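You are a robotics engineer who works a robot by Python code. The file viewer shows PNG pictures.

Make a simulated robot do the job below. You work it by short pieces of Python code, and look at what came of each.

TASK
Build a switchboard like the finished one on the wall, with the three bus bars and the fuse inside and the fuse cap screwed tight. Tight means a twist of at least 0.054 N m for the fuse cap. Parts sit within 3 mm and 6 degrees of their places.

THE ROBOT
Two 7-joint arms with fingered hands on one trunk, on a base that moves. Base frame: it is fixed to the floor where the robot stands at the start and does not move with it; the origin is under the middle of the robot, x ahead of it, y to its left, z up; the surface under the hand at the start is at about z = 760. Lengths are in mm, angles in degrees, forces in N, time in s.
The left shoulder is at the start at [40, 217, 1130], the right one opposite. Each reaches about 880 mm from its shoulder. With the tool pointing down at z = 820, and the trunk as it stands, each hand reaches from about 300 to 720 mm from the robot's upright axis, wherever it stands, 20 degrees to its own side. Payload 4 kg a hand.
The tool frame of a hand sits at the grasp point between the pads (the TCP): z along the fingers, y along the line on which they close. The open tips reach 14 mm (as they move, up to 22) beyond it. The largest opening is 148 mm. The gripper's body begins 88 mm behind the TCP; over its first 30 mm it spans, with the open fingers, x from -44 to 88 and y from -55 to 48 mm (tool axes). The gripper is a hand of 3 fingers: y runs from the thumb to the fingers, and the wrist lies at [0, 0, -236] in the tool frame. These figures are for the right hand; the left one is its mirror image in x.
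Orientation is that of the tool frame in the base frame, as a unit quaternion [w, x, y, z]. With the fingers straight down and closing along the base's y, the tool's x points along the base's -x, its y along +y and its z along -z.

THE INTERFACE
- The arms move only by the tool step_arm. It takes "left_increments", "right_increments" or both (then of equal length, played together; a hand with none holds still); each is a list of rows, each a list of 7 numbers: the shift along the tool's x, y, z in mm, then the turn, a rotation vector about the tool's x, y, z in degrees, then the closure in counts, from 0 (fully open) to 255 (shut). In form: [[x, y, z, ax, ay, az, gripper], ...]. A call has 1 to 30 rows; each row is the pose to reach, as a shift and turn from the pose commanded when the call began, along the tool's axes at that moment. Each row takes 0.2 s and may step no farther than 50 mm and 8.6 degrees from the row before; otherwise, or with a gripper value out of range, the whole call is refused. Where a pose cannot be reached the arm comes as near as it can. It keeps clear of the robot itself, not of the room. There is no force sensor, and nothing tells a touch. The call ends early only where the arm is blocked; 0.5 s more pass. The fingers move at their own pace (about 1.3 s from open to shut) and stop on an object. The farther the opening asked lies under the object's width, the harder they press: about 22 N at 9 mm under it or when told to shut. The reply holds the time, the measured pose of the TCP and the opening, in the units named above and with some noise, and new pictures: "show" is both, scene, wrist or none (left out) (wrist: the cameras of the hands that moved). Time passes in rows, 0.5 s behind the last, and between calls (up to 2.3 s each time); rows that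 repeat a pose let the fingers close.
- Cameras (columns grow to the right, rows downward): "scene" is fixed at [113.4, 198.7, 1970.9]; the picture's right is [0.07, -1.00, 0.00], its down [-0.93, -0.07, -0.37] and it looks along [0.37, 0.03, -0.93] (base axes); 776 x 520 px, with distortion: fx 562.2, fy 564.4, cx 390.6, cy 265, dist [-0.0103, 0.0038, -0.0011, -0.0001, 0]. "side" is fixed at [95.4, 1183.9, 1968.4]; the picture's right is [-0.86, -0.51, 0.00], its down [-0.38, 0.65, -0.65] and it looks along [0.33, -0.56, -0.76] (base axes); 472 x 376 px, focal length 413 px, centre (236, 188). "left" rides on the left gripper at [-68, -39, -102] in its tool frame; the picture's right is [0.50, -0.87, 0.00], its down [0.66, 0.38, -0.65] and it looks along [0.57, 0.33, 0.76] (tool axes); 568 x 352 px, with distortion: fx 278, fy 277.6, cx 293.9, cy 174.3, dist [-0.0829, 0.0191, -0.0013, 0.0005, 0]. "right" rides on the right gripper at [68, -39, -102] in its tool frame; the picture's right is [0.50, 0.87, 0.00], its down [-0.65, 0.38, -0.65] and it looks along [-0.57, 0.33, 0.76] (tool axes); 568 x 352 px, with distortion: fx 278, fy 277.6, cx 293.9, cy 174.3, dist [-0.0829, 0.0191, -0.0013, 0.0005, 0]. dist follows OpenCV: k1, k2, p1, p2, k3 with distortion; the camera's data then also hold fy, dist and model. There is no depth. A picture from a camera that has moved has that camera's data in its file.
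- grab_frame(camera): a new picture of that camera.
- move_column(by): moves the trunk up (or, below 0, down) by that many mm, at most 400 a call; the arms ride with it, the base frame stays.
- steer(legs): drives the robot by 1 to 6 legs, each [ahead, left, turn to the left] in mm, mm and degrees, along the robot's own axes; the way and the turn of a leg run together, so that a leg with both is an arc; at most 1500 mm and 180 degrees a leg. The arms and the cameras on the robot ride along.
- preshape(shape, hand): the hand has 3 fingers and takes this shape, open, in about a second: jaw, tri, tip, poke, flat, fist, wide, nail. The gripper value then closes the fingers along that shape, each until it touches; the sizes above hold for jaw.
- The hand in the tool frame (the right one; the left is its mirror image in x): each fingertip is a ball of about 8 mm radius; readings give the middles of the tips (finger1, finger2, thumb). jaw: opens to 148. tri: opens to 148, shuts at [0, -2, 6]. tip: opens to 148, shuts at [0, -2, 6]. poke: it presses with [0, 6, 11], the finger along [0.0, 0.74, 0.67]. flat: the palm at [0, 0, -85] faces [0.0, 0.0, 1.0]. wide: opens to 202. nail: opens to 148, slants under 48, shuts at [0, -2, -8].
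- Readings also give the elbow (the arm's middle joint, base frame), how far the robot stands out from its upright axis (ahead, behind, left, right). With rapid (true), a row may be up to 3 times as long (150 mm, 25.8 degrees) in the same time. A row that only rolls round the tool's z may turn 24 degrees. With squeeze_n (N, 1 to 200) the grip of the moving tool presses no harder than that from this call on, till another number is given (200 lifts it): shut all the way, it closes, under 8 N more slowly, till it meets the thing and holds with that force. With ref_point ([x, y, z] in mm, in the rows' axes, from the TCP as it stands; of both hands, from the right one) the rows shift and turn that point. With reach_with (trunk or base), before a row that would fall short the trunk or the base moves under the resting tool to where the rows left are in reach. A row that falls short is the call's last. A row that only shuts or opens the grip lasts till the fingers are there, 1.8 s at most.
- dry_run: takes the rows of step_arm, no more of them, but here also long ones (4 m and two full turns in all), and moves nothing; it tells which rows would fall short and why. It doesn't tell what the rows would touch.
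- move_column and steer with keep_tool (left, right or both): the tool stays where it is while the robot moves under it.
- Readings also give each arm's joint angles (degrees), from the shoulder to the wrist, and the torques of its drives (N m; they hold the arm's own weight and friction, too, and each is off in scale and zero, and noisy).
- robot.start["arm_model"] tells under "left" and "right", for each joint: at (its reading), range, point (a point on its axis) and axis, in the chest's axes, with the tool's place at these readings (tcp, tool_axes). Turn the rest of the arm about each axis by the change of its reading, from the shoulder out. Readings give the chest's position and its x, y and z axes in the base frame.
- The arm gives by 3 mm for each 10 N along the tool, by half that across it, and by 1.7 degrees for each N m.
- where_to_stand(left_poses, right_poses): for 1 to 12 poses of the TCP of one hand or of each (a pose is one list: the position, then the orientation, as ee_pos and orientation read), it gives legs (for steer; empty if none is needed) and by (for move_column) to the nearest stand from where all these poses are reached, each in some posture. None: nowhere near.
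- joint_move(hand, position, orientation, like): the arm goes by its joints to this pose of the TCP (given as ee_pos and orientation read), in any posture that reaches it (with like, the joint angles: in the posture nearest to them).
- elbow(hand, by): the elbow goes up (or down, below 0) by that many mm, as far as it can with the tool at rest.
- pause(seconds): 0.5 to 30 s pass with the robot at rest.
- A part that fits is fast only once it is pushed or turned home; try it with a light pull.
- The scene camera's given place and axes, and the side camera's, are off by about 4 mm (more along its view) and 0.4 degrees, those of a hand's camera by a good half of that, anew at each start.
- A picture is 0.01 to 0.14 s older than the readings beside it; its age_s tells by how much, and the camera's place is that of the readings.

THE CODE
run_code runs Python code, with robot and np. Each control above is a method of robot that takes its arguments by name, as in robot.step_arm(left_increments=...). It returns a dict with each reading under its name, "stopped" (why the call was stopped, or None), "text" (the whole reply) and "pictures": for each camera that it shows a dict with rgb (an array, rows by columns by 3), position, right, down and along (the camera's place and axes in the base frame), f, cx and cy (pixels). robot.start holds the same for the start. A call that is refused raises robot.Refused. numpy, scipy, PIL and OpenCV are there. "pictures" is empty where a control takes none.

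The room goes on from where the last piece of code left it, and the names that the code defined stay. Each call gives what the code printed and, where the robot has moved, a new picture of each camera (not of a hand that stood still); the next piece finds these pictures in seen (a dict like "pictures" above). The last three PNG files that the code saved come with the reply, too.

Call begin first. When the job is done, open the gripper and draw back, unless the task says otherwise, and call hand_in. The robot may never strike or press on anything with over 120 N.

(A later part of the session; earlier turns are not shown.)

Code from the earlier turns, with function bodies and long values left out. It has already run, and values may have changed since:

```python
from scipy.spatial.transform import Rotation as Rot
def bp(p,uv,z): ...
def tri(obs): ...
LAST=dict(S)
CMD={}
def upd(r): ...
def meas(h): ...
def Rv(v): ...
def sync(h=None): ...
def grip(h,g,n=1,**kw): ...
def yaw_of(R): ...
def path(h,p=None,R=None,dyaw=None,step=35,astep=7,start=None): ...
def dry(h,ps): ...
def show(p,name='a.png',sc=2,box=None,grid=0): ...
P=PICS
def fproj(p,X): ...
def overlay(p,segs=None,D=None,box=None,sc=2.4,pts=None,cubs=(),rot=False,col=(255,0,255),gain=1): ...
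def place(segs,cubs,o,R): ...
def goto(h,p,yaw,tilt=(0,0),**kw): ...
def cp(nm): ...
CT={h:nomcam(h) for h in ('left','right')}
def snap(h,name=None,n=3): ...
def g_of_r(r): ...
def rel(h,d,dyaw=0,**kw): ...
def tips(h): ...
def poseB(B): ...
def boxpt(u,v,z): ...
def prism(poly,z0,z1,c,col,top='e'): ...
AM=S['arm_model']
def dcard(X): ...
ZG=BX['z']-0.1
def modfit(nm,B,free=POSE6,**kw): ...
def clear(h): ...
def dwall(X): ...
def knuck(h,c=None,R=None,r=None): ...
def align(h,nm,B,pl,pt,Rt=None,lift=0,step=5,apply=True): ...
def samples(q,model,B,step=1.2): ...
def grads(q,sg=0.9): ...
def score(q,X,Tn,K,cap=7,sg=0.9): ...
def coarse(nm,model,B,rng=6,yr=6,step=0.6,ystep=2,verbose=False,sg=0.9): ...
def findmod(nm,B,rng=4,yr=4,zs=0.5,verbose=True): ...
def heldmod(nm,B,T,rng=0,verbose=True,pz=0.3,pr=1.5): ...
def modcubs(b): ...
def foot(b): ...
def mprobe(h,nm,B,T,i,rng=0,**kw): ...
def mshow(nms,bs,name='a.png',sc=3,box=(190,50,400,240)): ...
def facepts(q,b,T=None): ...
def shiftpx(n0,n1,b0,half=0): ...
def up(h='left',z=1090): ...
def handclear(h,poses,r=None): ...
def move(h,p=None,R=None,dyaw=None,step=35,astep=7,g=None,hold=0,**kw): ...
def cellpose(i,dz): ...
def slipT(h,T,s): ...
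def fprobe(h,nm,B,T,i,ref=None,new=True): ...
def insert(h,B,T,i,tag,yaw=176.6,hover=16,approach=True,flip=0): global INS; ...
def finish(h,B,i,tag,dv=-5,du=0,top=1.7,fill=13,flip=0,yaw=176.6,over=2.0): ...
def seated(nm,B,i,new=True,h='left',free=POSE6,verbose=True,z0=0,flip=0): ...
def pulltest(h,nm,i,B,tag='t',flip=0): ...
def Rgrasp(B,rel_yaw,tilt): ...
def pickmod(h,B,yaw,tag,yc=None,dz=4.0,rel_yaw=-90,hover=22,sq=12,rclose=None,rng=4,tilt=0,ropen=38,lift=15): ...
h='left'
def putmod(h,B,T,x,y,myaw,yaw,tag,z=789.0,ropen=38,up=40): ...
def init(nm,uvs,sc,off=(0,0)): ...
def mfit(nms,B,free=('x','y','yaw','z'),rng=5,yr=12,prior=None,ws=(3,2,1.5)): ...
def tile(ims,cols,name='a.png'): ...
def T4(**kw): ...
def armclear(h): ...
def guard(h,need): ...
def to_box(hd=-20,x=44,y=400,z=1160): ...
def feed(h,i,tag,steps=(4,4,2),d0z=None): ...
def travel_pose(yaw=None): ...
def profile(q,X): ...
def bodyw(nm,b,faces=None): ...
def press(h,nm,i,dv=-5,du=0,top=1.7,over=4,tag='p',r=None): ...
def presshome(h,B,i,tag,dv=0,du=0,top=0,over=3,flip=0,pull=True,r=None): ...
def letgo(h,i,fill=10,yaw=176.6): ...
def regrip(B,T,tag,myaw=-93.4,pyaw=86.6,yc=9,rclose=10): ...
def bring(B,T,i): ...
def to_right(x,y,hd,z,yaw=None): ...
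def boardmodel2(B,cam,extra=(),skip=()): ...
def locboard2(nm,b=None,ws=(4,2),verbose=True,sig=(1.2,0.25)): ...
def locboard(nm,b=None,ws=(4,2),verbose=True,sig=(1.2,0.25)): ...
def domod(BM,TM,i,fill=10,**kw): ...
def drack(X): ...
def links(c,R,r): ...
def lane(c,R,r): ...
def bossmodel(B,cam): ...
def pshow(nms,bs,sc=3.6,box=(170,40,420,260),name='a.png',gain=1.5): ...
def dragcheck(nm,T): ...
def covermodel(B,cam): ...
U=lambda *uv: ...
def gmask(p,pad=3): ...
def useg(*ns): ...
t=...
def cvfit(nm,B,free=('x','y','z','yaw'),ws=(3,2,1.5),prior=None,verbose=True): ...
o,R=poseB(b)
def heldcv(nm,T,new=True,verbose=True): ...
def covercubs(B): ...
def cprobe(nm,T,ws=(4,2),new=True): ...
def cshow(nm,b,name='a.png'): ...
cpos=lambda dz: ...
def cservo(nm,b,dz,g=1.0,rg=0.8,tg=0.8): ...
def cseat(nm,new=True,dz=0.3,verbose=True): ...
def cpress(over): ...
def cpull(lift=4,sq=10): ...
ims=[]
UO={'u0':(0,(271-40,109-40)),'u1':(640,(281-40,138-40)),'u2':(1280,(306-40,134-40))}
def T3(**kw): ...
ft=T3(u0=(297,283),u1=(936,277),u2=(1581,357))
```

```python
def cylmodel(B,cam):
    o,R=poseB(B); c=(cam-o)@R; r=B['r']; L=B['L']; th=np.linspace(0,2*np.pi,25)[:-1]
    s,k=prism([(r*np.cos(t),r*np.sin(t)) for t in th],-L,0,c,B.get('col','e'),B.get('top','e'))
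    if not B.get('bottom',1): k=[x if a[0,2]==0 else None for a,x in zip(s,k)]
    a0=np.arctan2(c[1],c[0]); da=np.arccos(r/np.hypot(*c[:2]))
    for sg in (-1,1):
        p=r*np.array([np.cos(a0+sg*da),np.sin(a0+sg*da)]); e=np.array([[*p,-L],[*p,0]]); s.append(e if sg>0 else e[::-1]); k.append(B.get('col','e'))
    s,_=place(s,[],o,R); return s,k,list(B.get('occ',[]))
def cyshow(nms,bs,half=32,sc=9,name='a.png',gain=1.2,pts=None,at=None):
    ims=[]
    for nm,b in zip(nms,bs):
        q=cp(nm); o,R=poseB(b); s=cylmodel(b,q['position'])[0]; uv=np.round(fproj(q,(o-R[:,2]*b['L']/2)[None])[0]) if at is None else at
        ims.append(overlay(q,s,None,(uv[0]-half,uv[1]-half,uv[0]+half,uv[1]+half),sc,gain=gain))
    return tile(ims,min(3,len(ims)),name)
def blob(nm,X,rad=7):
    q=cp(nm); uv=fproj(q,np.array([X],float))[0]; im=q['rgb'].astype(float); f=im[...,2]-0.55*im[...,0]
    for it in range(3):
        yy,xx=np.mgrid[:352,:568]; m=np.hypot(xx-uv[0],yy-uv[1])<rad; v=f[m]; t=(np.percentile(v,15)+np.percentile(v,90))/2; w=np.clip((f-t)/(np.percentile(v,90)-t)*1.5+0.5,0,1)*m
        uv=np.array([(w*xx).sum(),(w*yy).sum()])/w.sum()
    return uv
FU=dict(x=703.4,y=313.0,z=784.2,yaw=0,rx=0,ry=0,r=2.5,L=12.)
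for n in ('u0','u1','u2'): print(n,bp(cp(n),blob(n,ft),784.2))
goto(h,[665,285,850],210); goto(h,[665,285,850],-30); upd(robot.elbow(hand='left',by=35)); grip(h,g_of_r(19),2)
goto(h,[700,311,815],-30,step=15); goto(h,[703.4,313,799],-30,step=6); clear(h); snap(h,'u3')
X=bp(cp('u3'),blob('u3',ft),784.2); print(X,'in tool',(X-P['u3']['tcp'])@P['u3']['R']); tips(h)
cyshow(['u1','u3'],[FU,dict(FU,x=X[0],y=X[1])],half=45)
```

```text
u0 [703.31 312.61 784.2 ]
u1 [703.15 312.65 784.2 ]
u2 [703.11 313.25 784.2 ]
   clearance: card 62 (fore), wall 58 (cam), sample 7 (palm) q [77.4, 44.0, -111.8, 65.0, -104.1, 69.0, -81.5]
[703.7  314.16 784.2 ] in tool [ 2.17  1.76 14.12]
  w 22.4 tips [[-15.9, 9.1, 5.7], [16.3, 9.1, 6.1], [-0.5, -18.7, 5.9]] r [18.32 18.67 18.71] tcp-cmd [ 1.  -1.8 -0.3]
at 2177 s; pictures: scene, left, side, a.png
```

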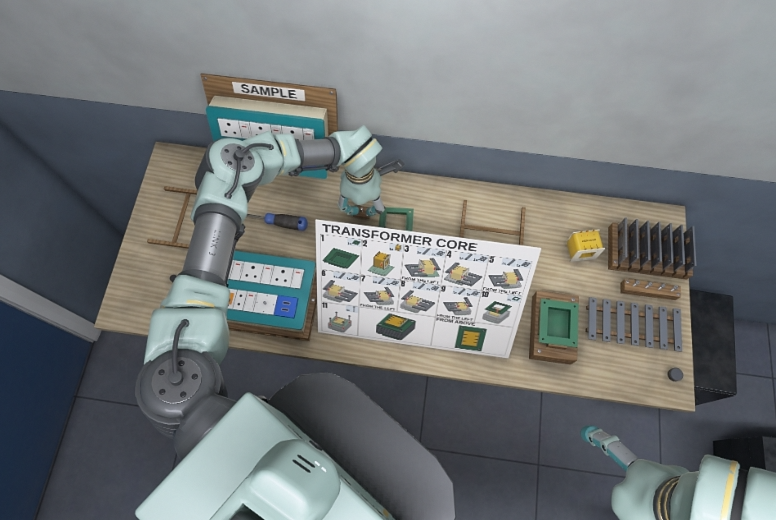

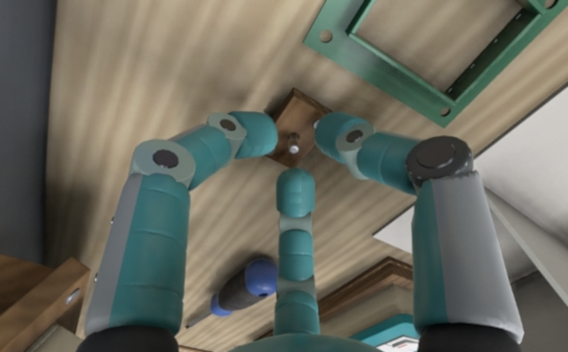

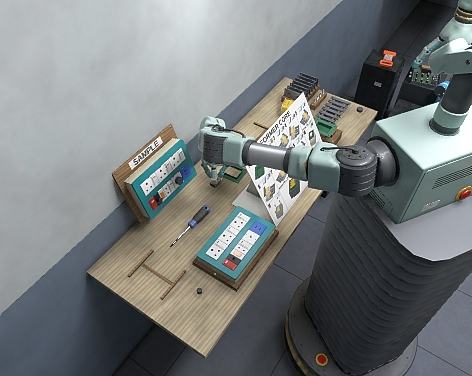

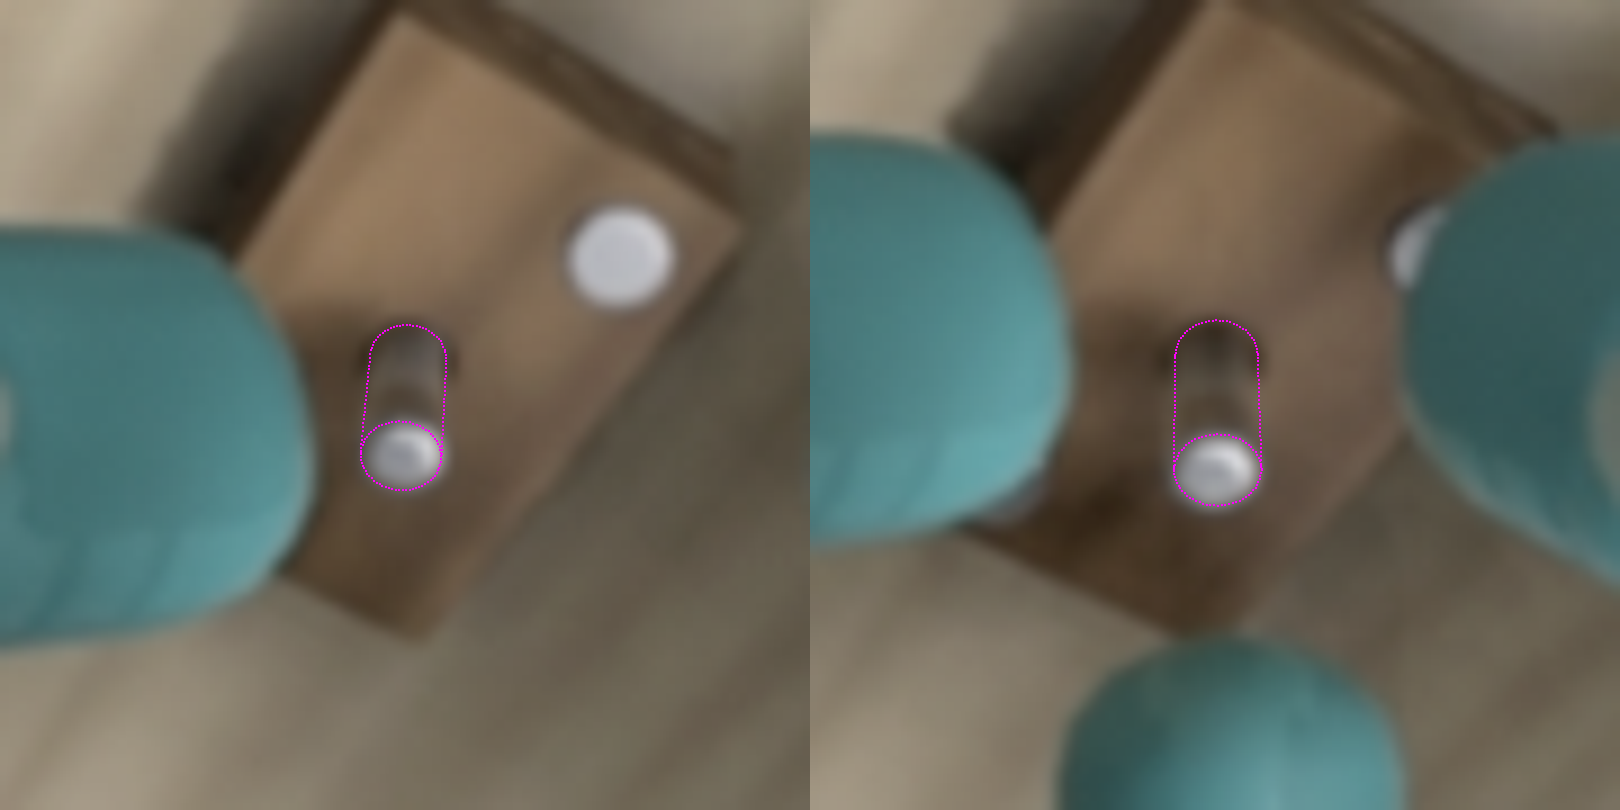

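```python
def fusecheck(nm,n=6):
    snap(h,nm,n=n); X=bp(cp(nm),blob(nm,P[nm]['tcp']+P[nm]['R']@PT[0]),784.2); t=(X-P[nm]['tcp'])@P[nm]['R']; print(nm,X,'in tool',t,'tcp',P[nm]['tcp'],'tool tilt',P[nm]['R'][:2,2]*57.3); return X,t
PT=[np.array([0,0,4.5])]
R=P['u3']['R']; rel(h,R@np.array([2.0,1.6,0])+[0,0,-9.5],step=3); X,t=fusecheck('u4')
for k in range(3):
    if np.hypot(*t[:2])<0.45 and abs(t[2]-4.2)<0.6: break
    rel(h,R@np.array([t[0]*.8,t[1]*.8,t[2]-4.2]),step=1); X,t=fusecheck('u4')
grip(h,g_of_r(13),3,squeeze_n=5); tips(h); X,t=fusecheck('u5')
cyshow(['u4','u5'],[dict(FU,x=X[0],y=X[1])]*2,half=45)
```

```text
Traceback (most recent call last):
  File "code196", line 4, in <module>
    R=P['u3']['R']; rel(h,R@np.array([2.0,1.6,0])+[0,0,-9.5],step=3); X,t=fusecheck('u4')
                    ~~~^^^^^^^^^^^^^^^^^^^^^^^^^^^^^^^^^^^^^^^^^^^^^
  File "code21", line 3, in rel
    return move(h,CMD[h][0]+np.array(d,float),dyaw=dyaw,**kw) if not dyaw else (YAW.__setitem__(h,YAW[h]+dyaw) or move(h,CMD[h][0]+np.array(d,float),dyaw=dyaw,**kw))
           ~~~~^^^^^^^^^^^^^^^^^^^^^^^^^^^^^^^^^^^^^^^^^^^^^^
  File "code84", line 16, in move
    YAW[h]=unwrap(h,CMD[h][1]) if not dyaw else YAW[h]-dyaw; raise RuntimeError('too near: %s'%w)
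                                                             ^^^^^^^^^^^^^^^^^^^^^^^^^^^^^^^^^^^^
RuntimeError: too near: {'card': (102.1, 'wrist'), 'wall': (63.0, 'cam'), 'sample': (3.6, 'palm')}
at 2177 s; pictures: none, as the robot has not moved
```

```python
q=cp('S1'); 
# the sample's face from its known size
from scipy.optimize import least_squares
uv=np.array([(466,294),(984,289),(990,572),(459,576)])/2.5-0.3
Lc=np.array([(101,-55.2,0),(-101,-55.2,0),(-101,55.2,0),(101,55.2,0)])
def Xs_(x,L): 
    R=Rv(x[3:])@np.array([[0,0,-1],[-1,0,0],[0,1,0.]]); return x[:3]+L@R.T
so=least_squares(lambda x:(fproj(q,Xs_(x,Lc))-uv).ravel(),[790,500,950,0,0,0]); print(so.x,np.abs(so.fun).max())
print(Xs_(so.x,np.array([(123,-78,0),(123,78,0),(-123,-78,0),(123,-78,-45),(33.75,-33,18)])))
```

```text
[756.76 511.08 946.29   0.71  20.56  -3.65] 0.7775404625746205
[[ 721.48  390.16  873.16]
 [ 776.16  386.51 1019.22]
 [ 737.36  635.65  873.35]
 [ 763.53  387.45  857.36]
 [ 726.2   479.25  921.69]]
at 2177 s; pictures: none, as the robot has not moved
```

```python
_So=so.x[:3].copy(); _SR=Rv(so.x[3:])@np.array([[0,0,-1],[-1,0,0],[0,1,0.]])
def dsample(X):
    l=(X-_So)@_SR; d=[]
    for lo,hi in (((-126,-81,-50),(126,81,6)),((-152,-100,-75),(152,125,-38)),((15,-50,0),(52,-15,20))): d.append(np.linalg.norm(l-np.clip(l,lo,hi),axis=1))
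    return np.min(d,0)
clear(h)
R=P['u3']['R']; rel(h,R@np.array([2.0,1.6,0])+[0,0,-9.5],step=3); clear(h); X,t=fusecheck('u4')
for k in range(3):
    if np.hypot(*t[:2])<0.45 and abs(t[2]-4.2)<0.6: break
    rel(h,R@np.array([t[0]*.8,t[1]*.8,t[2]-4.2]),step=1); X,t=fusecheck('u4')
grip(h,g_of_r(13),3,squeeze_n=5); tips(h); X,t=fusecheck('u5')
cyshow(['u4','u5'],[dict(FU,x=X[0],y=X[1])]*2,half=45)
```

```text
clearance: card 62 (fore), wall 58 (cam), sample 24 (palm) q [77.4, 44.0, -111.8, 64.9, -104.1, 69.0, -81.5]
   clearance: card 56 (fore), wall 60 (cam), sample 21 (palm) q [76.2, 43.8, -111.6, 64.4, -104.1, 67.9, -81.3]
u4 [703.21 313.68 784.2 ] in tool [-1.01  0.36  3.87] tcp [702.17 313.87 788.08] tool tilt [-0.26  0.22]
u4 [703.67 313.74 784.2 ] in tool [ 0.01 -0.39  4.81] tcp [703.9  314.05 789.01] tool tilt [-0.28  0.2 ]
u4 [703.26 312.41 784.2 ] in tool [-0.81  0.44  3.66] tcp [702.36 312.42 787.87] tool tilt [-0.25  0.22]
u4 [702.75 314.05 784.2 ] in tool [0.79 0.42 4.4 ] tcp [703.25 313.28 788.6 ] tool tilt [-0.31  0.21]
  w 9.5 tips [[-11.2, 6.2, 6.1], [10.9, 6.1, 5.1], [-0.2, -13.2, 6.1]] r [12.8  12.49 13.2 ] tcp-cmd [-0.09 -1.34 -2.16]
u5 [702.74 314.31 784.2 ] in tool [0.88 0.54 4.2 ] tcp [703.24 313.38 788.4 ] tool tilt [-0.31  0.21]
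at 2184 s; pictures: scene, left, side, a.png
```

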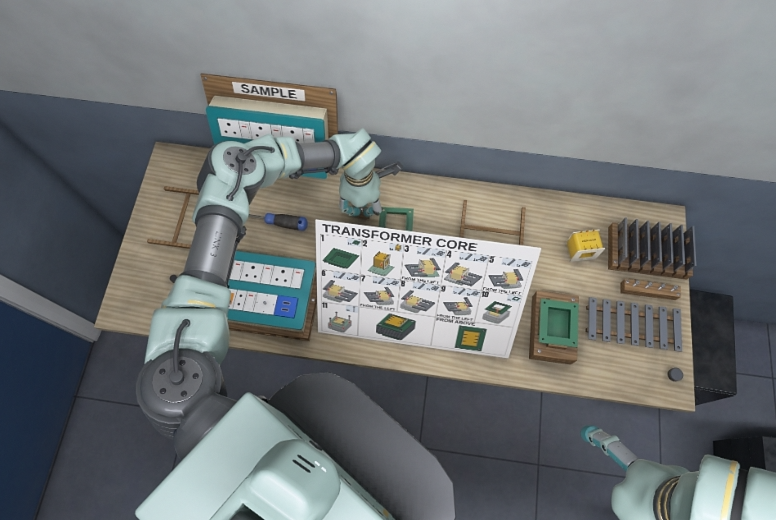

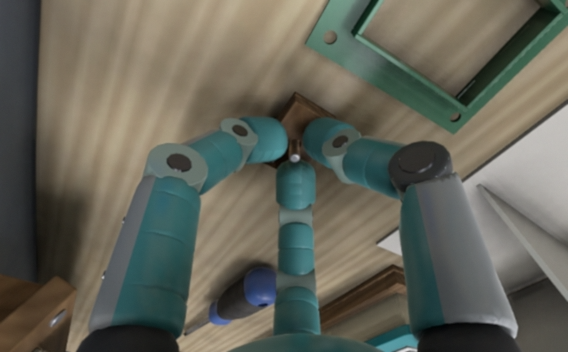

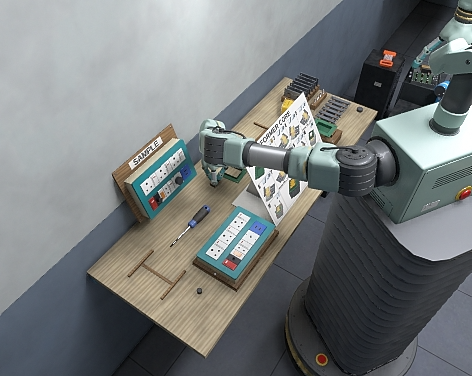

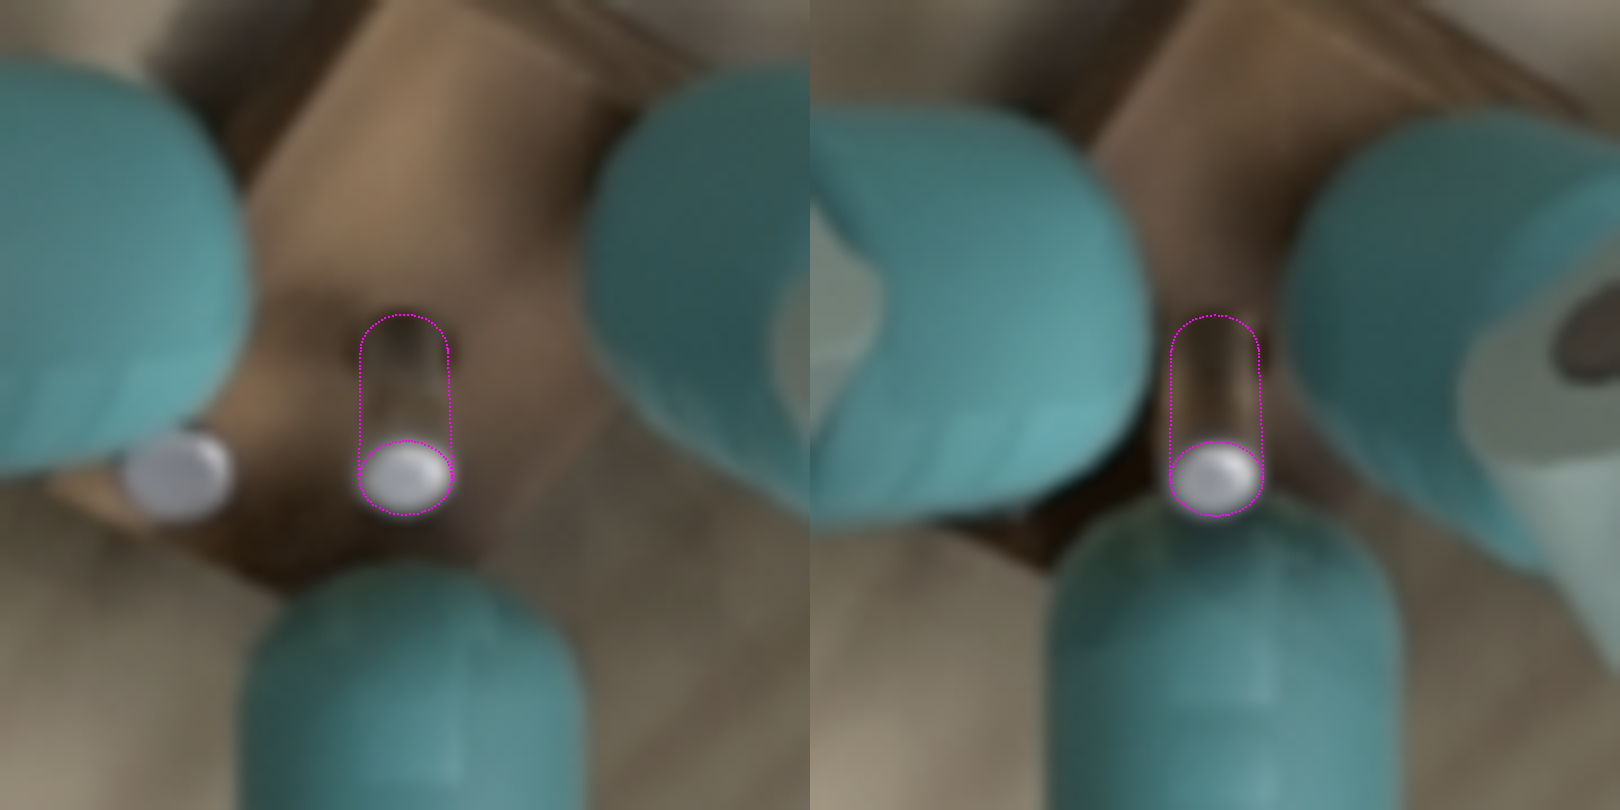

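```python
for k in range(5):
    if np.hypot(t[0]+0.1,t[1]+0.1)<0.5 and abs(t[2]-4.1)<0.6: break
    rel(h,R@np.array([(t[0]+0.1)*.6,(t[1]+0.1)*.6,(t[2]-4.1)*.6]),step=1); X,t=fusecheck('u5')
grip(h,252,4,squeeze_n=6); tips(h); X,t=fusecheck('u6')
rel(h,[0,0,4],step=1.5); snap(h,'u7'); rel(h,[0,0,12],step=3); snap(h,'u8'); tips(h)
tile([show(P[n],None,8,(255,100,335,190)) for n in ('u6','u7','u8')],3)
```

```text
u5 [703.15 312.47 784.2 ] in tool [-0.24  0.71  4.42] tcp [702.61 311.96 788.63] tool tilt [-0.28  0.21]
u5 [703.34 313.25 784.2 ] in tool [ 0.65 -0.25  5.11] tcp [704.06 313.12 789.3 ] tool tilt [-0.31  0.22]
u5 [704.49 312.33 784.2 ] in tool [-1.43 -0.88  2.28] tcp [703.71 313.8  786.49] tool tilt [-0.34  0.19]
u5 [704.25 313.06 784.2 ] in tool [ 0.51 -0.46  4.57] tcp [704.94 313.19 788.76] tool tilt [-0.29  0.2 ]
u5 [703.07 312.62 784.2 ] in tool [0.34 0.33 4.13] tcp [703.22 312.15 788.33] tool tilt [-0.33  0.19]
  w 0.8 tips [[-8.3, 5.8, 5.9], [7.1, 4.2, 6.3], [-0.4, -7.9, 6.5]] r [10.13  8.25  7.91] tcp-cmd [ 0.31 -3.58 -1.21]
u6 [707.42 311.99 784.2 ] in tool [-3.86  1.98  4.11] tcp [703.11 312.2  788.34] tool tilt [-0.33  0.19]
  w 1.9 tips [[-8.3, 5.8, 5.9], [7.1, 4.2, 6.3], [-0.4, -7.9, 6.5]] r [10.13  8.25  7.91] tcp-cmd [-0.09 -1.98 -3.01]
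at 2194 s; pictures: scene, left, side, a.png
```

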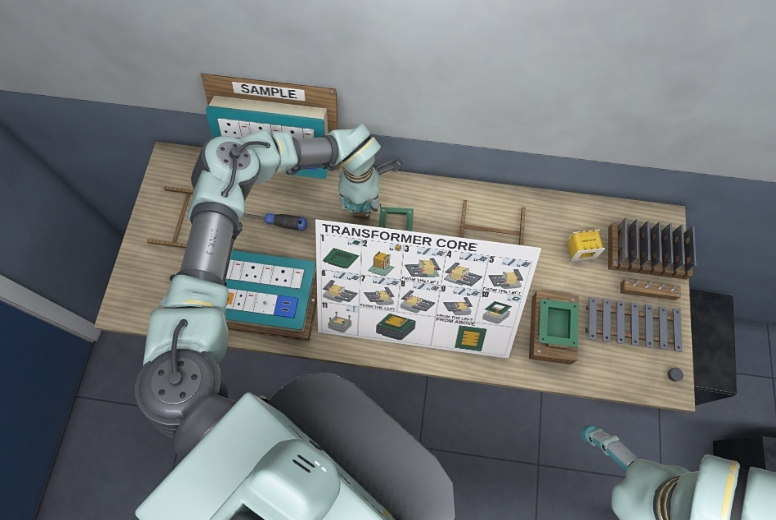

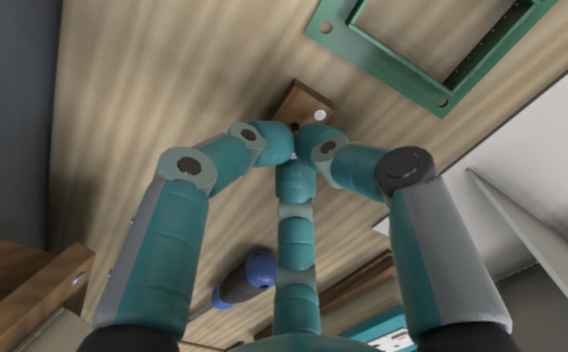

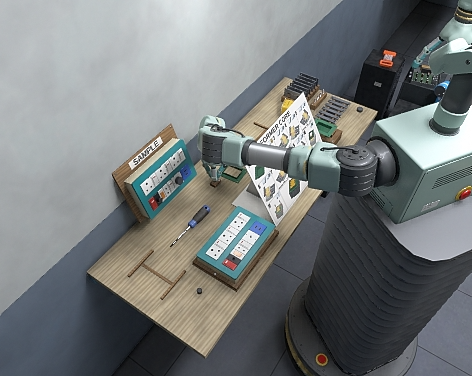

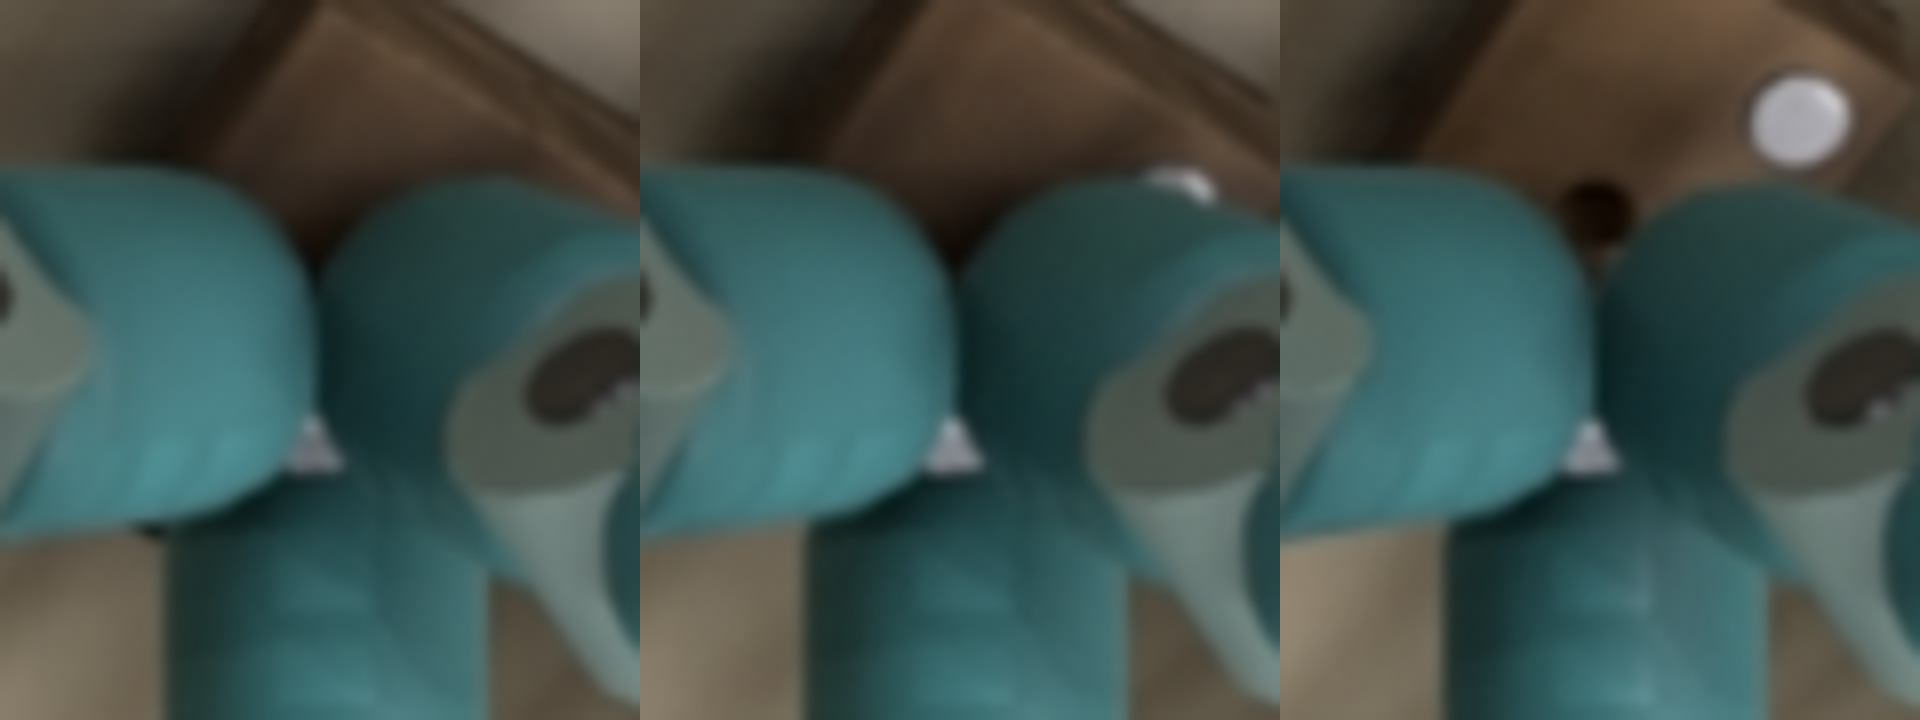

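```python
FREF=P['u8']['rgb'][145:165,285:305].astype(float)
def fusein(nm='x'):
    snap(h,nm,n=1); a=P[nm]['rgb'][150:164,286:304].astype(float); m=(a[...,0]>0.8*a[...,1])&(a[...,2]>90); yy,xx=np.nonzero(m); print('   fuse top px',m.sum(),np.round([xx.mean()+286,yy.mean()+150],1) if m.any() else None); return m.sum()
fusein(); rel(h,[-10,-3,50],step=12); goto(h,[665,305,960],-30,step=25); goto(h,[650,330,1100],-20,step=25); fusein(); travel_pose(-10)
to_box(x=-90,y=400,z=1180); fusein()
HOLE=boxpt(-67.5,-33,ZG+9.45+4.0); print(HOLE)
goto(h,HOLE+[0,0,100],-3.4); clear(h)
def Rwatch(az,el,roll=0):
    z=np.array([np.cos(np.radians(el))*np.cos(np.radians(az)),np.cos(np.radians(el))*np.sin(np.radians(az)),-np.sin(np.radians(el))])
    dn=np.array([0,0,-1.]); dn-=z*(dn@z); dn/=np.linalg.norm(dn); s=np.cross(z,dn)
    a=np.arctan2(-39,68)+np.radians(roll); x=np.cos(a)*dn-np.sin(a)*s; return np.c_[x,np.cross(z,x),z]
def quat(R): q=Rot.from_matrix(R).as_quat(); return [float(q[3]),*map(float,q[:3])]
for az in (10,30,45):
    Rw=Rwatch(az,30); pw=HOLE-Rw[:,2]*115; print(az,pw,'cam',pw+Rw@CT['right'][0] if 'right' in CT else pw+Rw@np.array([68,-39,-102]))
    print(robot.where_to_stand(right_poses=[[*map(float,pw),*quat(Rw)]])['text'][:200])
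```

```text
fuse top px 24 [292.9 156.1]
   fuse top px 29 [292.8 155.8]
   clearance: card 105 (palm), wall 195 (cam), sample 226 (palm) q [119.6, 65.7, -111.3, 119.9, -111.7, 108.4, -46.6]
base [-88.6 394.2 -19.9] edge gap 437.9112
   clearance: card 234 (cam), wall 346 (cam), sample 333 (cam) q [119.4, 65.5, -111.4, 119.7, -111.6, 108.4, -46.6]
[ 401.6  579.2 1098.4] 6.3093349370175
   clearance: card 195 (cam), wall 349 (cam), sample 303 (cam) q [119.5, 65.5, -111.2, 119.8, -111.6, 108.6, -46.6]
   fuse top px 37 [293.7 156.4]
[452.17 596.98 819.23]
   clearance: card 161 (cam), wall 302 (cam), sample 213 (cam) q [104.9, 64.5, -114.5, 109.6, -115.6, 92.7, -57.7]
10 [354.09 579.69 876.73] cam [228.57 557.33 859.11]
legs: [[-75.0, 75.0, 0.0]]
by: 0.0
30 [365.92 547.19 876.73] cam [255.62 483.25 859.11]
legs: []
by: 0.0
45 [381.75 526.56 876.73] cam [291.76 436.25 859.11]
legs: []
by: 0.0
at 2208 s; pictures: scene, right, left, side
```

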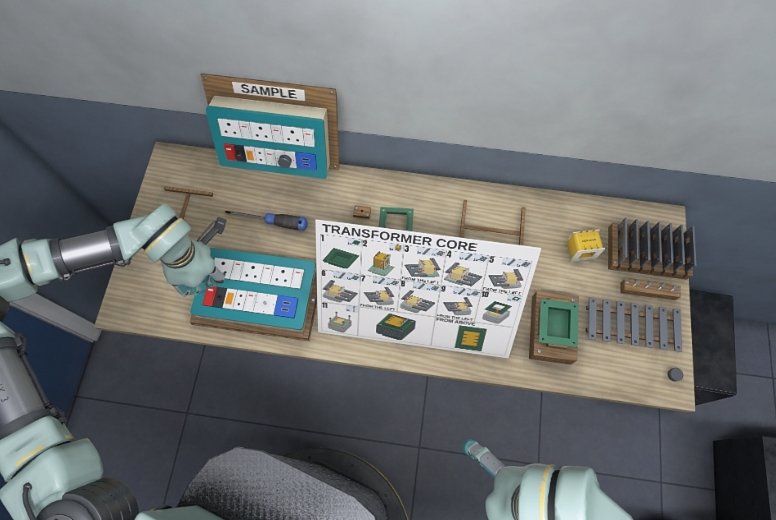

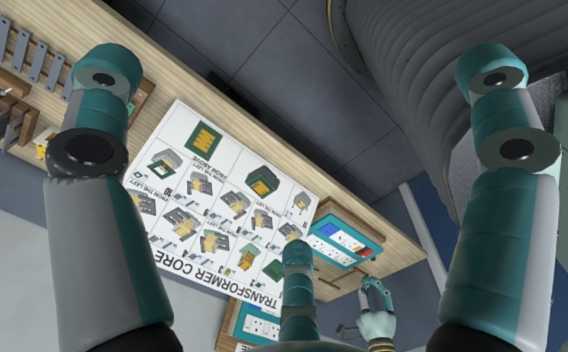

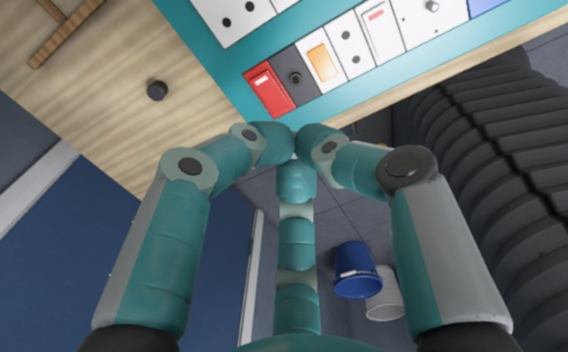

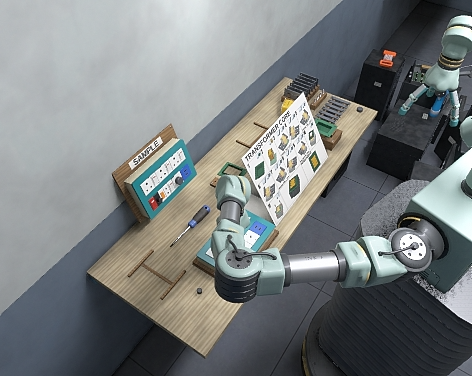

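```python
import inspect
r=robot.grab_frame(camera='scene'); a=show(r['pictures']['scene'],None,1.3)
r=robot.grab_frame(camera='side'); b=show(r['pictures']['side'],None,2)
snap('left','f0'); c=show(P['f0'],None,1.7)
tile([a,b,c],2,'a.png')
for az in (20,30,45,60):
  for el in (20,30):
    Rw=Rwatch(az,el); p=HOLE-Rw[:,2]*115
    cam=p+Rw@CT['right'][0]; al=Rw@CT['right'][1][:,2]
    print(az,el,p,'cam',cam,'along',al,'dir',(HOLE-cam)/np.linalg.norm(HOLE-cam),np.linalg.norm(HOLE-cam))
```

```text
20 20 [350.62 560.02 858.56] cam [235.59 517.91 819.07] along [0.88 0.32 0.36] dir [0.94 0.34 0.  ] 230.5582494728827
20 30 [358.58 562.92 876.73] cam [238.86 519.1  859.11] along [0.92 0.34 0.19] dir [ 0.93  0.34 -0.17] 230.55824947288266
30 20 [358.58 542.95 858.56] cam [252.61 481.51 819.07] along [0.81 0.47 0.36] dir [0.87 0.5  0.  ] 230.55824947288264
30 30 [365.92 547.19 876.73] cam [255.62 483.25 859.11] along [0.85 0.49 0.19] dir [ 0.85  0.49 -0.17] 230.55824947288266
45 20 [375.76 520.57 858.56] cam [289.3  433.79 819.07] along [0.66 0.66 0.36] dir [0.71 0.71 0.  ] 230.55824947288264
45 30 [381.75 526.56 876.73] cam [291.76 436.25 859.11] along [0.69 0.7  0.19] dir [ 0.7   0.7  -0.17] 230.55824947288266
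60 20 [398.14 503.39 858.56] cam [337.08 397.2  819.07] along [0.47 0.81 0.36] dir [0.5  0.87 0.  ] 230.55824947288264
60 30 [402.37 510.73 876.73] cam [338.82 400.21 859.11] along [0.49 0.85 0.19] dir [ 0.49  0.85 -0.17] 230.55824947288264
at 2208 s; pictures: scene, side, a.png
```

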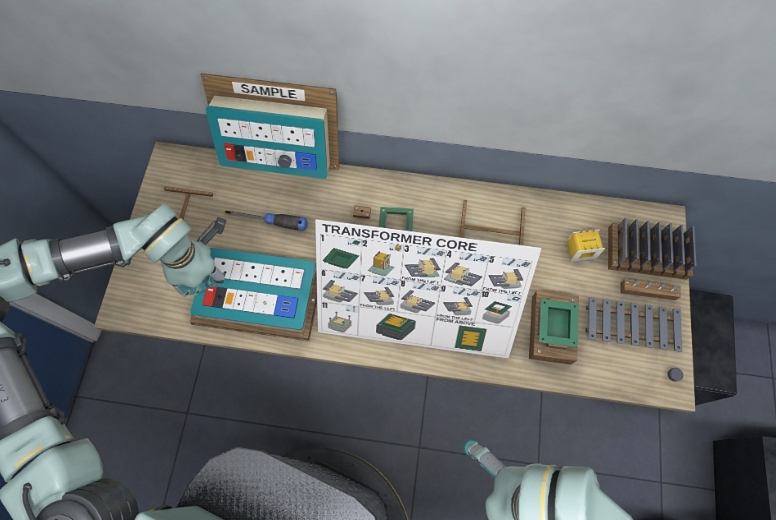

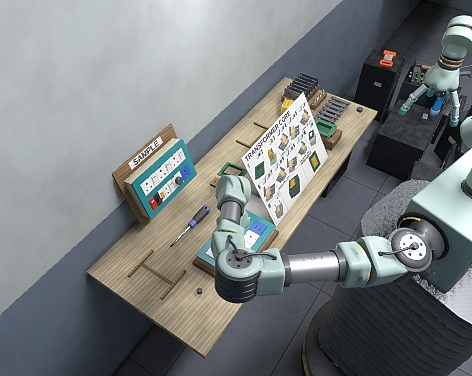

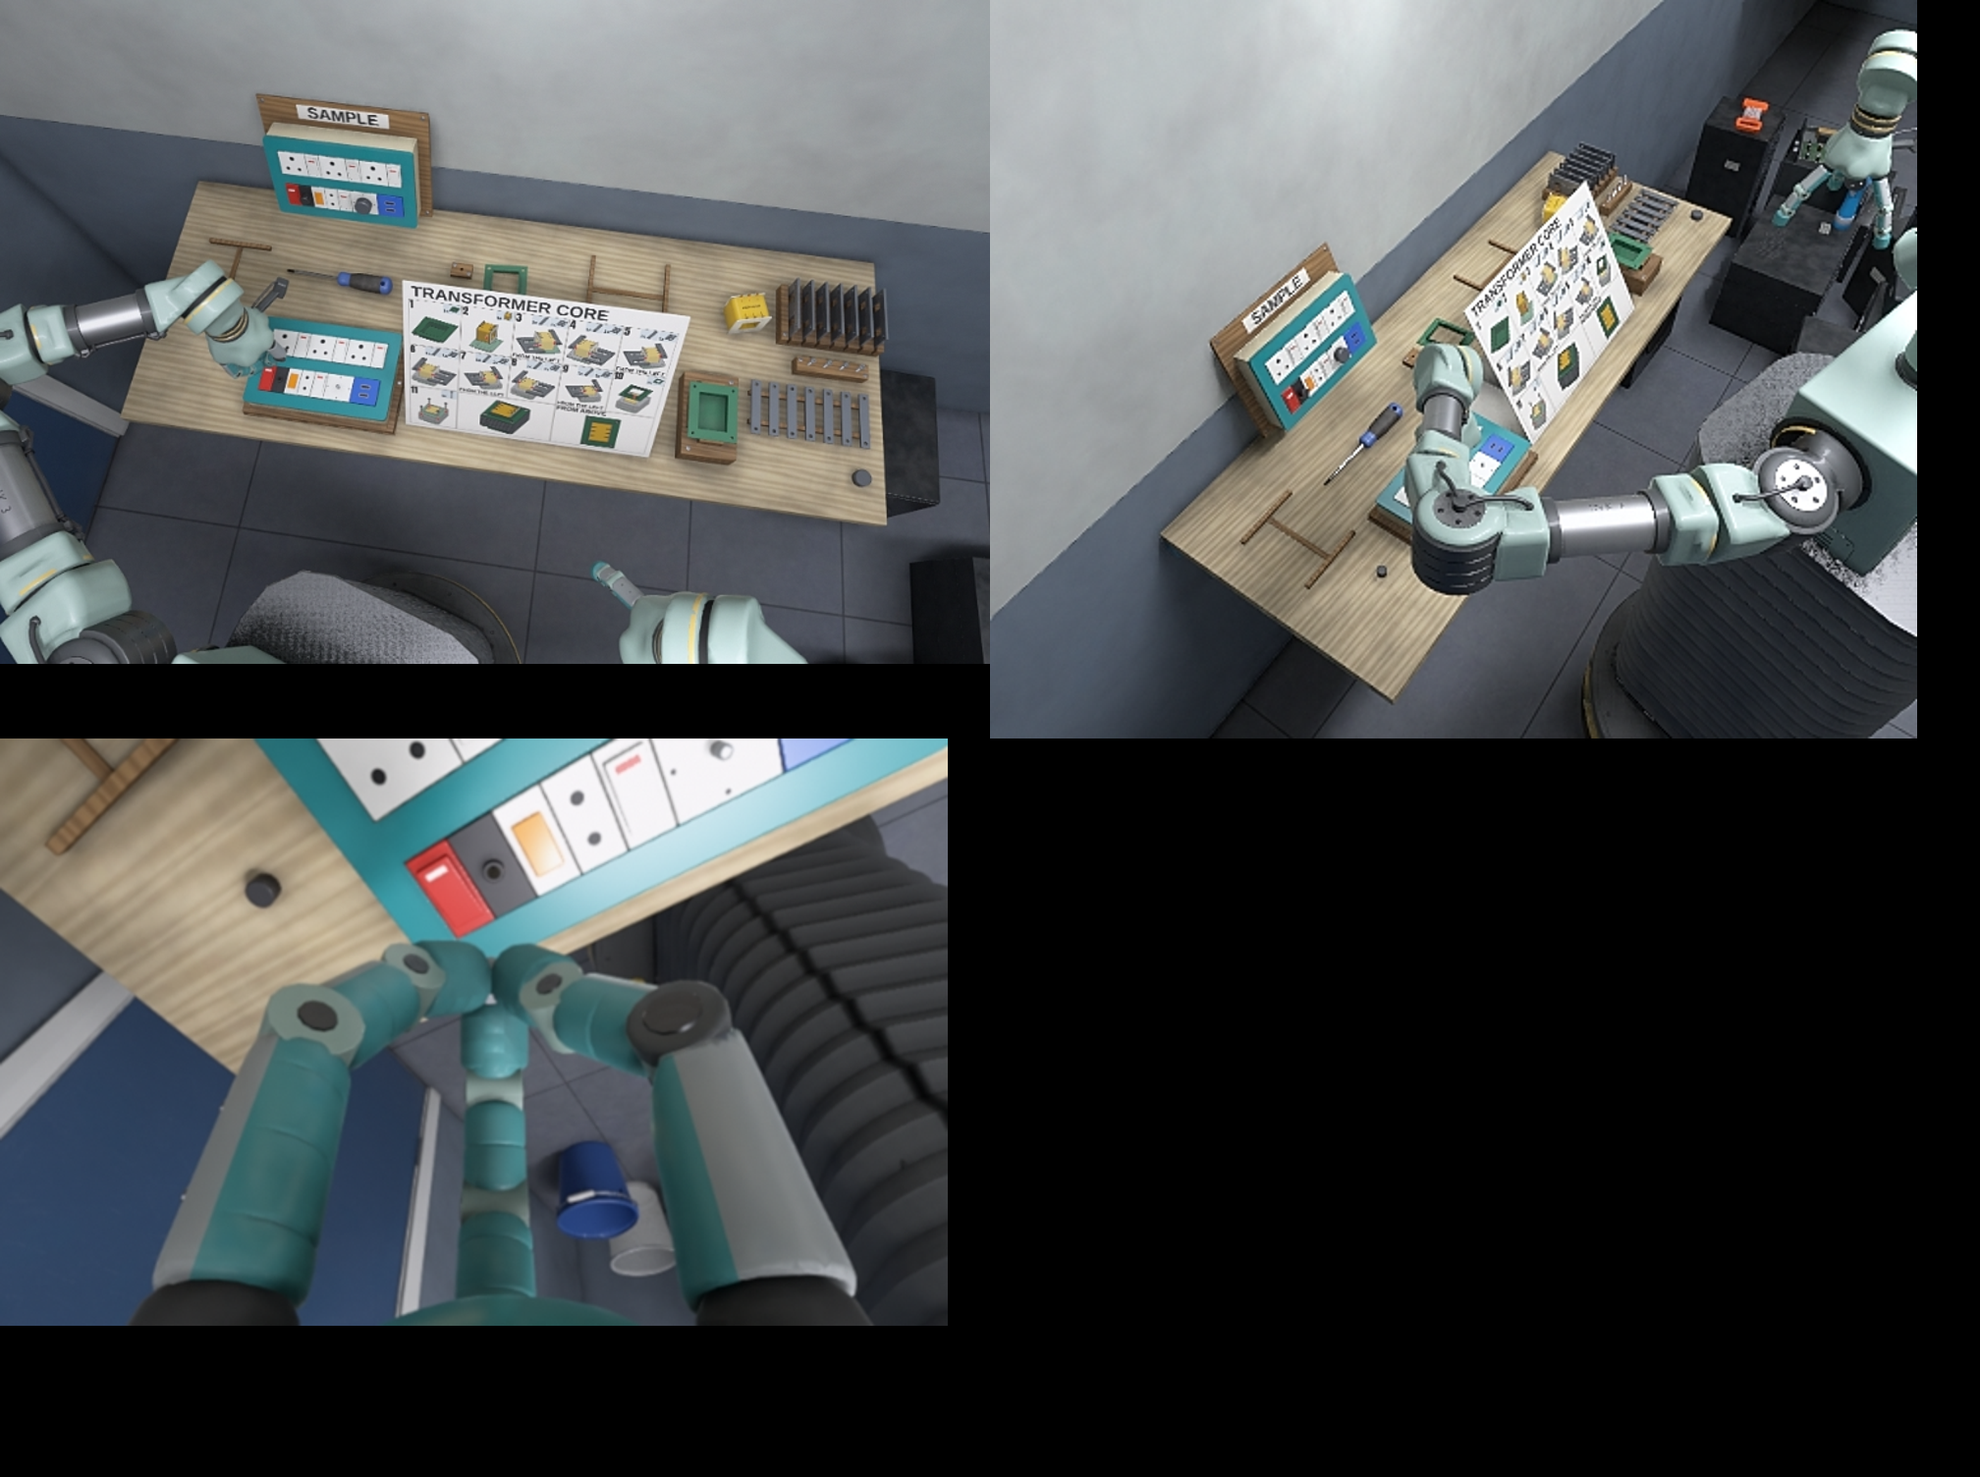

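```python
sync('right')
for az,el in ((35,30),(45,30),(30,35),(40,35)):
    Rw=Rwatch(az,el); p=HOLE-Rw[:,2]*115
    print(az,el,'yaw_of',yaw_of(Rw), 'rot',np.linalg.norm(Rot.from_matrix(CMD['right'][1].T@Rw).as_rotvec(degrees=True)))
    p1=np.array([260,200,1100.]); p2=np.array([310,480,950.])
    ps=path('right',p1,None,None,step=100,astep=20)
    ps+=path('right',p2,Rw,None,step=60,astep=12,start=ps[-1])
    ps+=path('right',p,Rw,None,step=40,astep=12,start=ps[-1])
    print(len(ps),dry('right',ps)[:900])
    print(handclear('right',ps,r=10))
```

```text
35 30 yaw_of -13.918248864067381 rot 60.122491669526546
12 right hand would fall short: row 8, 9, 10, 11, 12 (row 8: joint 5, 7 at its end (1 is at the shoulder); short by 24.0 mm and 5.0 degrees; another posture of the arm reaches the last pose; with reach_with the robot looks for a place from which the rows are in reach)
right fingertips at the last pose, as now bent (base frame): [[319.0, 591.0, 839.0], [410.0, 569.0, 946.0], [401.0, 475.0, 840.0]]
{'card': (91.5, 'knuck'), 'wall': (424.5, 'knuck'), 'sample': (311.3, 'knuck')}
45 30 yaw_of -3.9182488640673854 rot 60.12428227056069
12 right hand would fall short: row 8, 9, 10, 11, 12 (row 8: joint 5, 7 at its end (1 is at the shoulder); short by 5.0 mm and 1.0 degrees; another posture of the arm reaches the last pose; with reach_with the robot looks for a place from which the rows are in reach)
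right fingertips at the last pose, as now bent (base frame): [[322.0, 568.0, 839.0], [416.0, 562.0, 946.0], [423.0, 468.0, 840.0]]
{'card': (73.7, 'knuck'), 'wall': (405.0, 'knuck'), 'sample': (289.6, 'knuck')}
30 35 yaw_of -14.99765121036254 rot 55.76467399330416
12 right hand would fall short: row 8, 9, 10, 11, 12 (row 8: joint 5, 7 at its end (1 is at the shoulder); short by 18.0 mm and 3.0 degrees; another posture of the arm reaches the last pose; with reach_with the robot looks for a place from which the rows are in reach)
right fingertips at the last pose, as now bent (base frame): [[321.0, 604.0, 849.0], [417.0, 578.0, 950.0], [392.0, 481.0, 849.0]]
{'card': (101.3, 'knuck'), 'wall': (417.9, 'knuck'), 'sample': (307.0, 'knuck')}
40 35 yaw_of -4.997651210362538 rot 54.93451071990803
12 right hand would fall short: row 9, 10, 11, 12 (row 9: joint 5, 7 at its end (1 is at the shoulder); short by 53.0 mm and 9.0 degrees; another posture of the arm reaches the last pose; with reach_with the robot looks for a place from which the rows are in reach)
right fingertips at the last pose, as now bent (base frame): [[322.0, 581.0, 849.0], [421.0, 572.0, 950.0], [413.0, 472.0, 849.0]]
{'card': (86.0, 'knuck'), 'wall': (413.4, 'knuck'), 'sample': (298.6, 'knuck')}
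at 2208 s; pictures: scene, side
```

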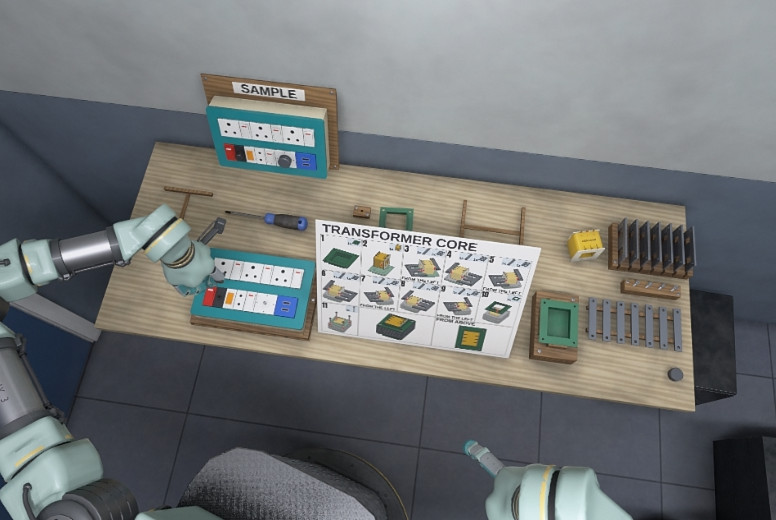

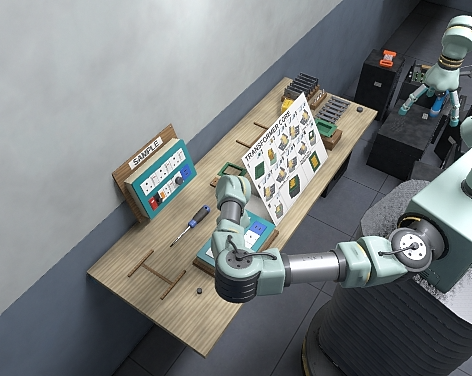

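```python
def fkR(h,q):
    m=AM[h]; R=np.eye(3); t=np.zeros(3); pts=[]
    for i in range(7):
        a=R@np.array(m['axis'][i]); c=R@np.array(m['point'][i])+t; pts.append(c)
        Ri=Rv(a/np.linalg.norm(a)*(q[i]-m['at'][i])); R=Ri@R; t=Ri@(t-c)+c
    pts.append(R@np.array(m['tcp'])+t); Cx=np.array(LAST['chest axes']).T
    return np.array(pts)@Cx.T+LAST['chest position'], Cx@R@np.array(m['tool_axes']).T
k,R=fkR('right',LAST['right_joint angles']); print(k[-1],R,meas('right'))
def iks(h,p,Rt,n=40,seed=0):
    rg=np.array(AM[h]['range']); rs=np.random.RandomState(seed); out=[]
    for i in range(n):
        q0=rg[:,0]+(rg[:,1]-rg[:,0])*(0.1+0.8*rs.rand(7))
        def f(q):
            k,R=fkR(h,q); return np.r_[k[-1]-p,3*Rot.from_matrix(Rt.T@R).as_rotvec(degrees=True)]
        s=least_squares(f,q0,bounds=(rg[:,0]+6,rg[:,1]-6),max_nfev=60)
        if s.cost<1: out.append(s.x)
    return out
Rw=Rwatch(40,30); pw=HOLE-Rw[:,2]*115
S=iks('right',pw,Rw)
for q in sorted(S,key=lambda q:q[4]):
    k,_=fkR('right',q); print(np.round(q),'elbow',np.round(k[3]),'wrist',np.round(k[5]))
```

```text
[  95.04   41.3  1183.7 ] [[-0.98 -0.17  0.  ]
 [-0.17  0.98  0.  ]
 [-0.01  0.   -1.  ]] (array([  98.8,   38.7, 1181.9]), array([[-0.98, -0.18, -0.  ],
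       [-0.18,  0.98,  0.  ],
       [-0.  ,  0.  , -1.  ]]))
[ 59.  -3. -96. 104.  27. -67.  21.] elbow [185. 124. 993.] wrist [219. 402. 995.]
[ 54.  -3. -91. 104.  28. -68.  14.] elbow [170. 128. 969.] wrist [219. 402. 995.]
[ 51.  -3. -88. 104.  29. -69.  10.] elbow [160. 132. 954.] wrist [219. 402. 995.]
[ 49.  -3. -86. 104.  29. -70.   6.] elbow [152. 136. 943.] wrist [219. 402. 995.]
[ 47.  -4. -83. 104.  29. -70.   3.] elbow [144. 140. 934.] wrist [219. 402. 995.]
[ 46.  -4. -82. 104.  29. -70.   1.] elbow [140. 141. 929.] wrist [220. 401. 994.]
[ 44.  -4. -80. 104.  29. -71.  -1.] elbow [133. 146. 921.] wrist [219. 402. 995.]
[ 43.  -4. -79. 104.  30. -71.  -3.] elbow [129. 149. 917.] wrist [219. 402. 995.]
[ 42.  -4. -79. 104.  30. -71.  -3.] elbow [128. 150. 916.] wrist [219. 402. 995.]
[ 40.  -5. -77. 104.  30. -72.  -6.] elbow [121. 155. 909.] wrist [219. 402. 995.]
[ 38.  -5. -75. 104.  30. -72.  -9.] elbow [113. 161. 901.] wrist [219. 402. 995.]
[ 36.  -6. -73. 104.  30. -73. -11.] elbow [106. 166. 895.] wrist [219. 402. 995.]
[ 35.  -6. -71. 104.  30. -73. -13.] elbow [ 99. 172. 890.] wrist [219. 402. 995.]
at 2208 s; pictures: none, as the robot has not moved
```

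```python
Rw1=Rwatch(50,30); pw1=np.array([290,260,1080.])
S1=iks('right',pw1,Rw1,n=30)
for q in sorted(S1,key=lambda q:q[0]):
    k,_=fkR('right',q); print(np.round(q),'elbow',np.round(k[3]),'wrist',np.round(k[5]))
print(dcard(pw1[None]))
```

```text
[245.91]
at 2208 s; pictures: none, as the robot has not moved
```

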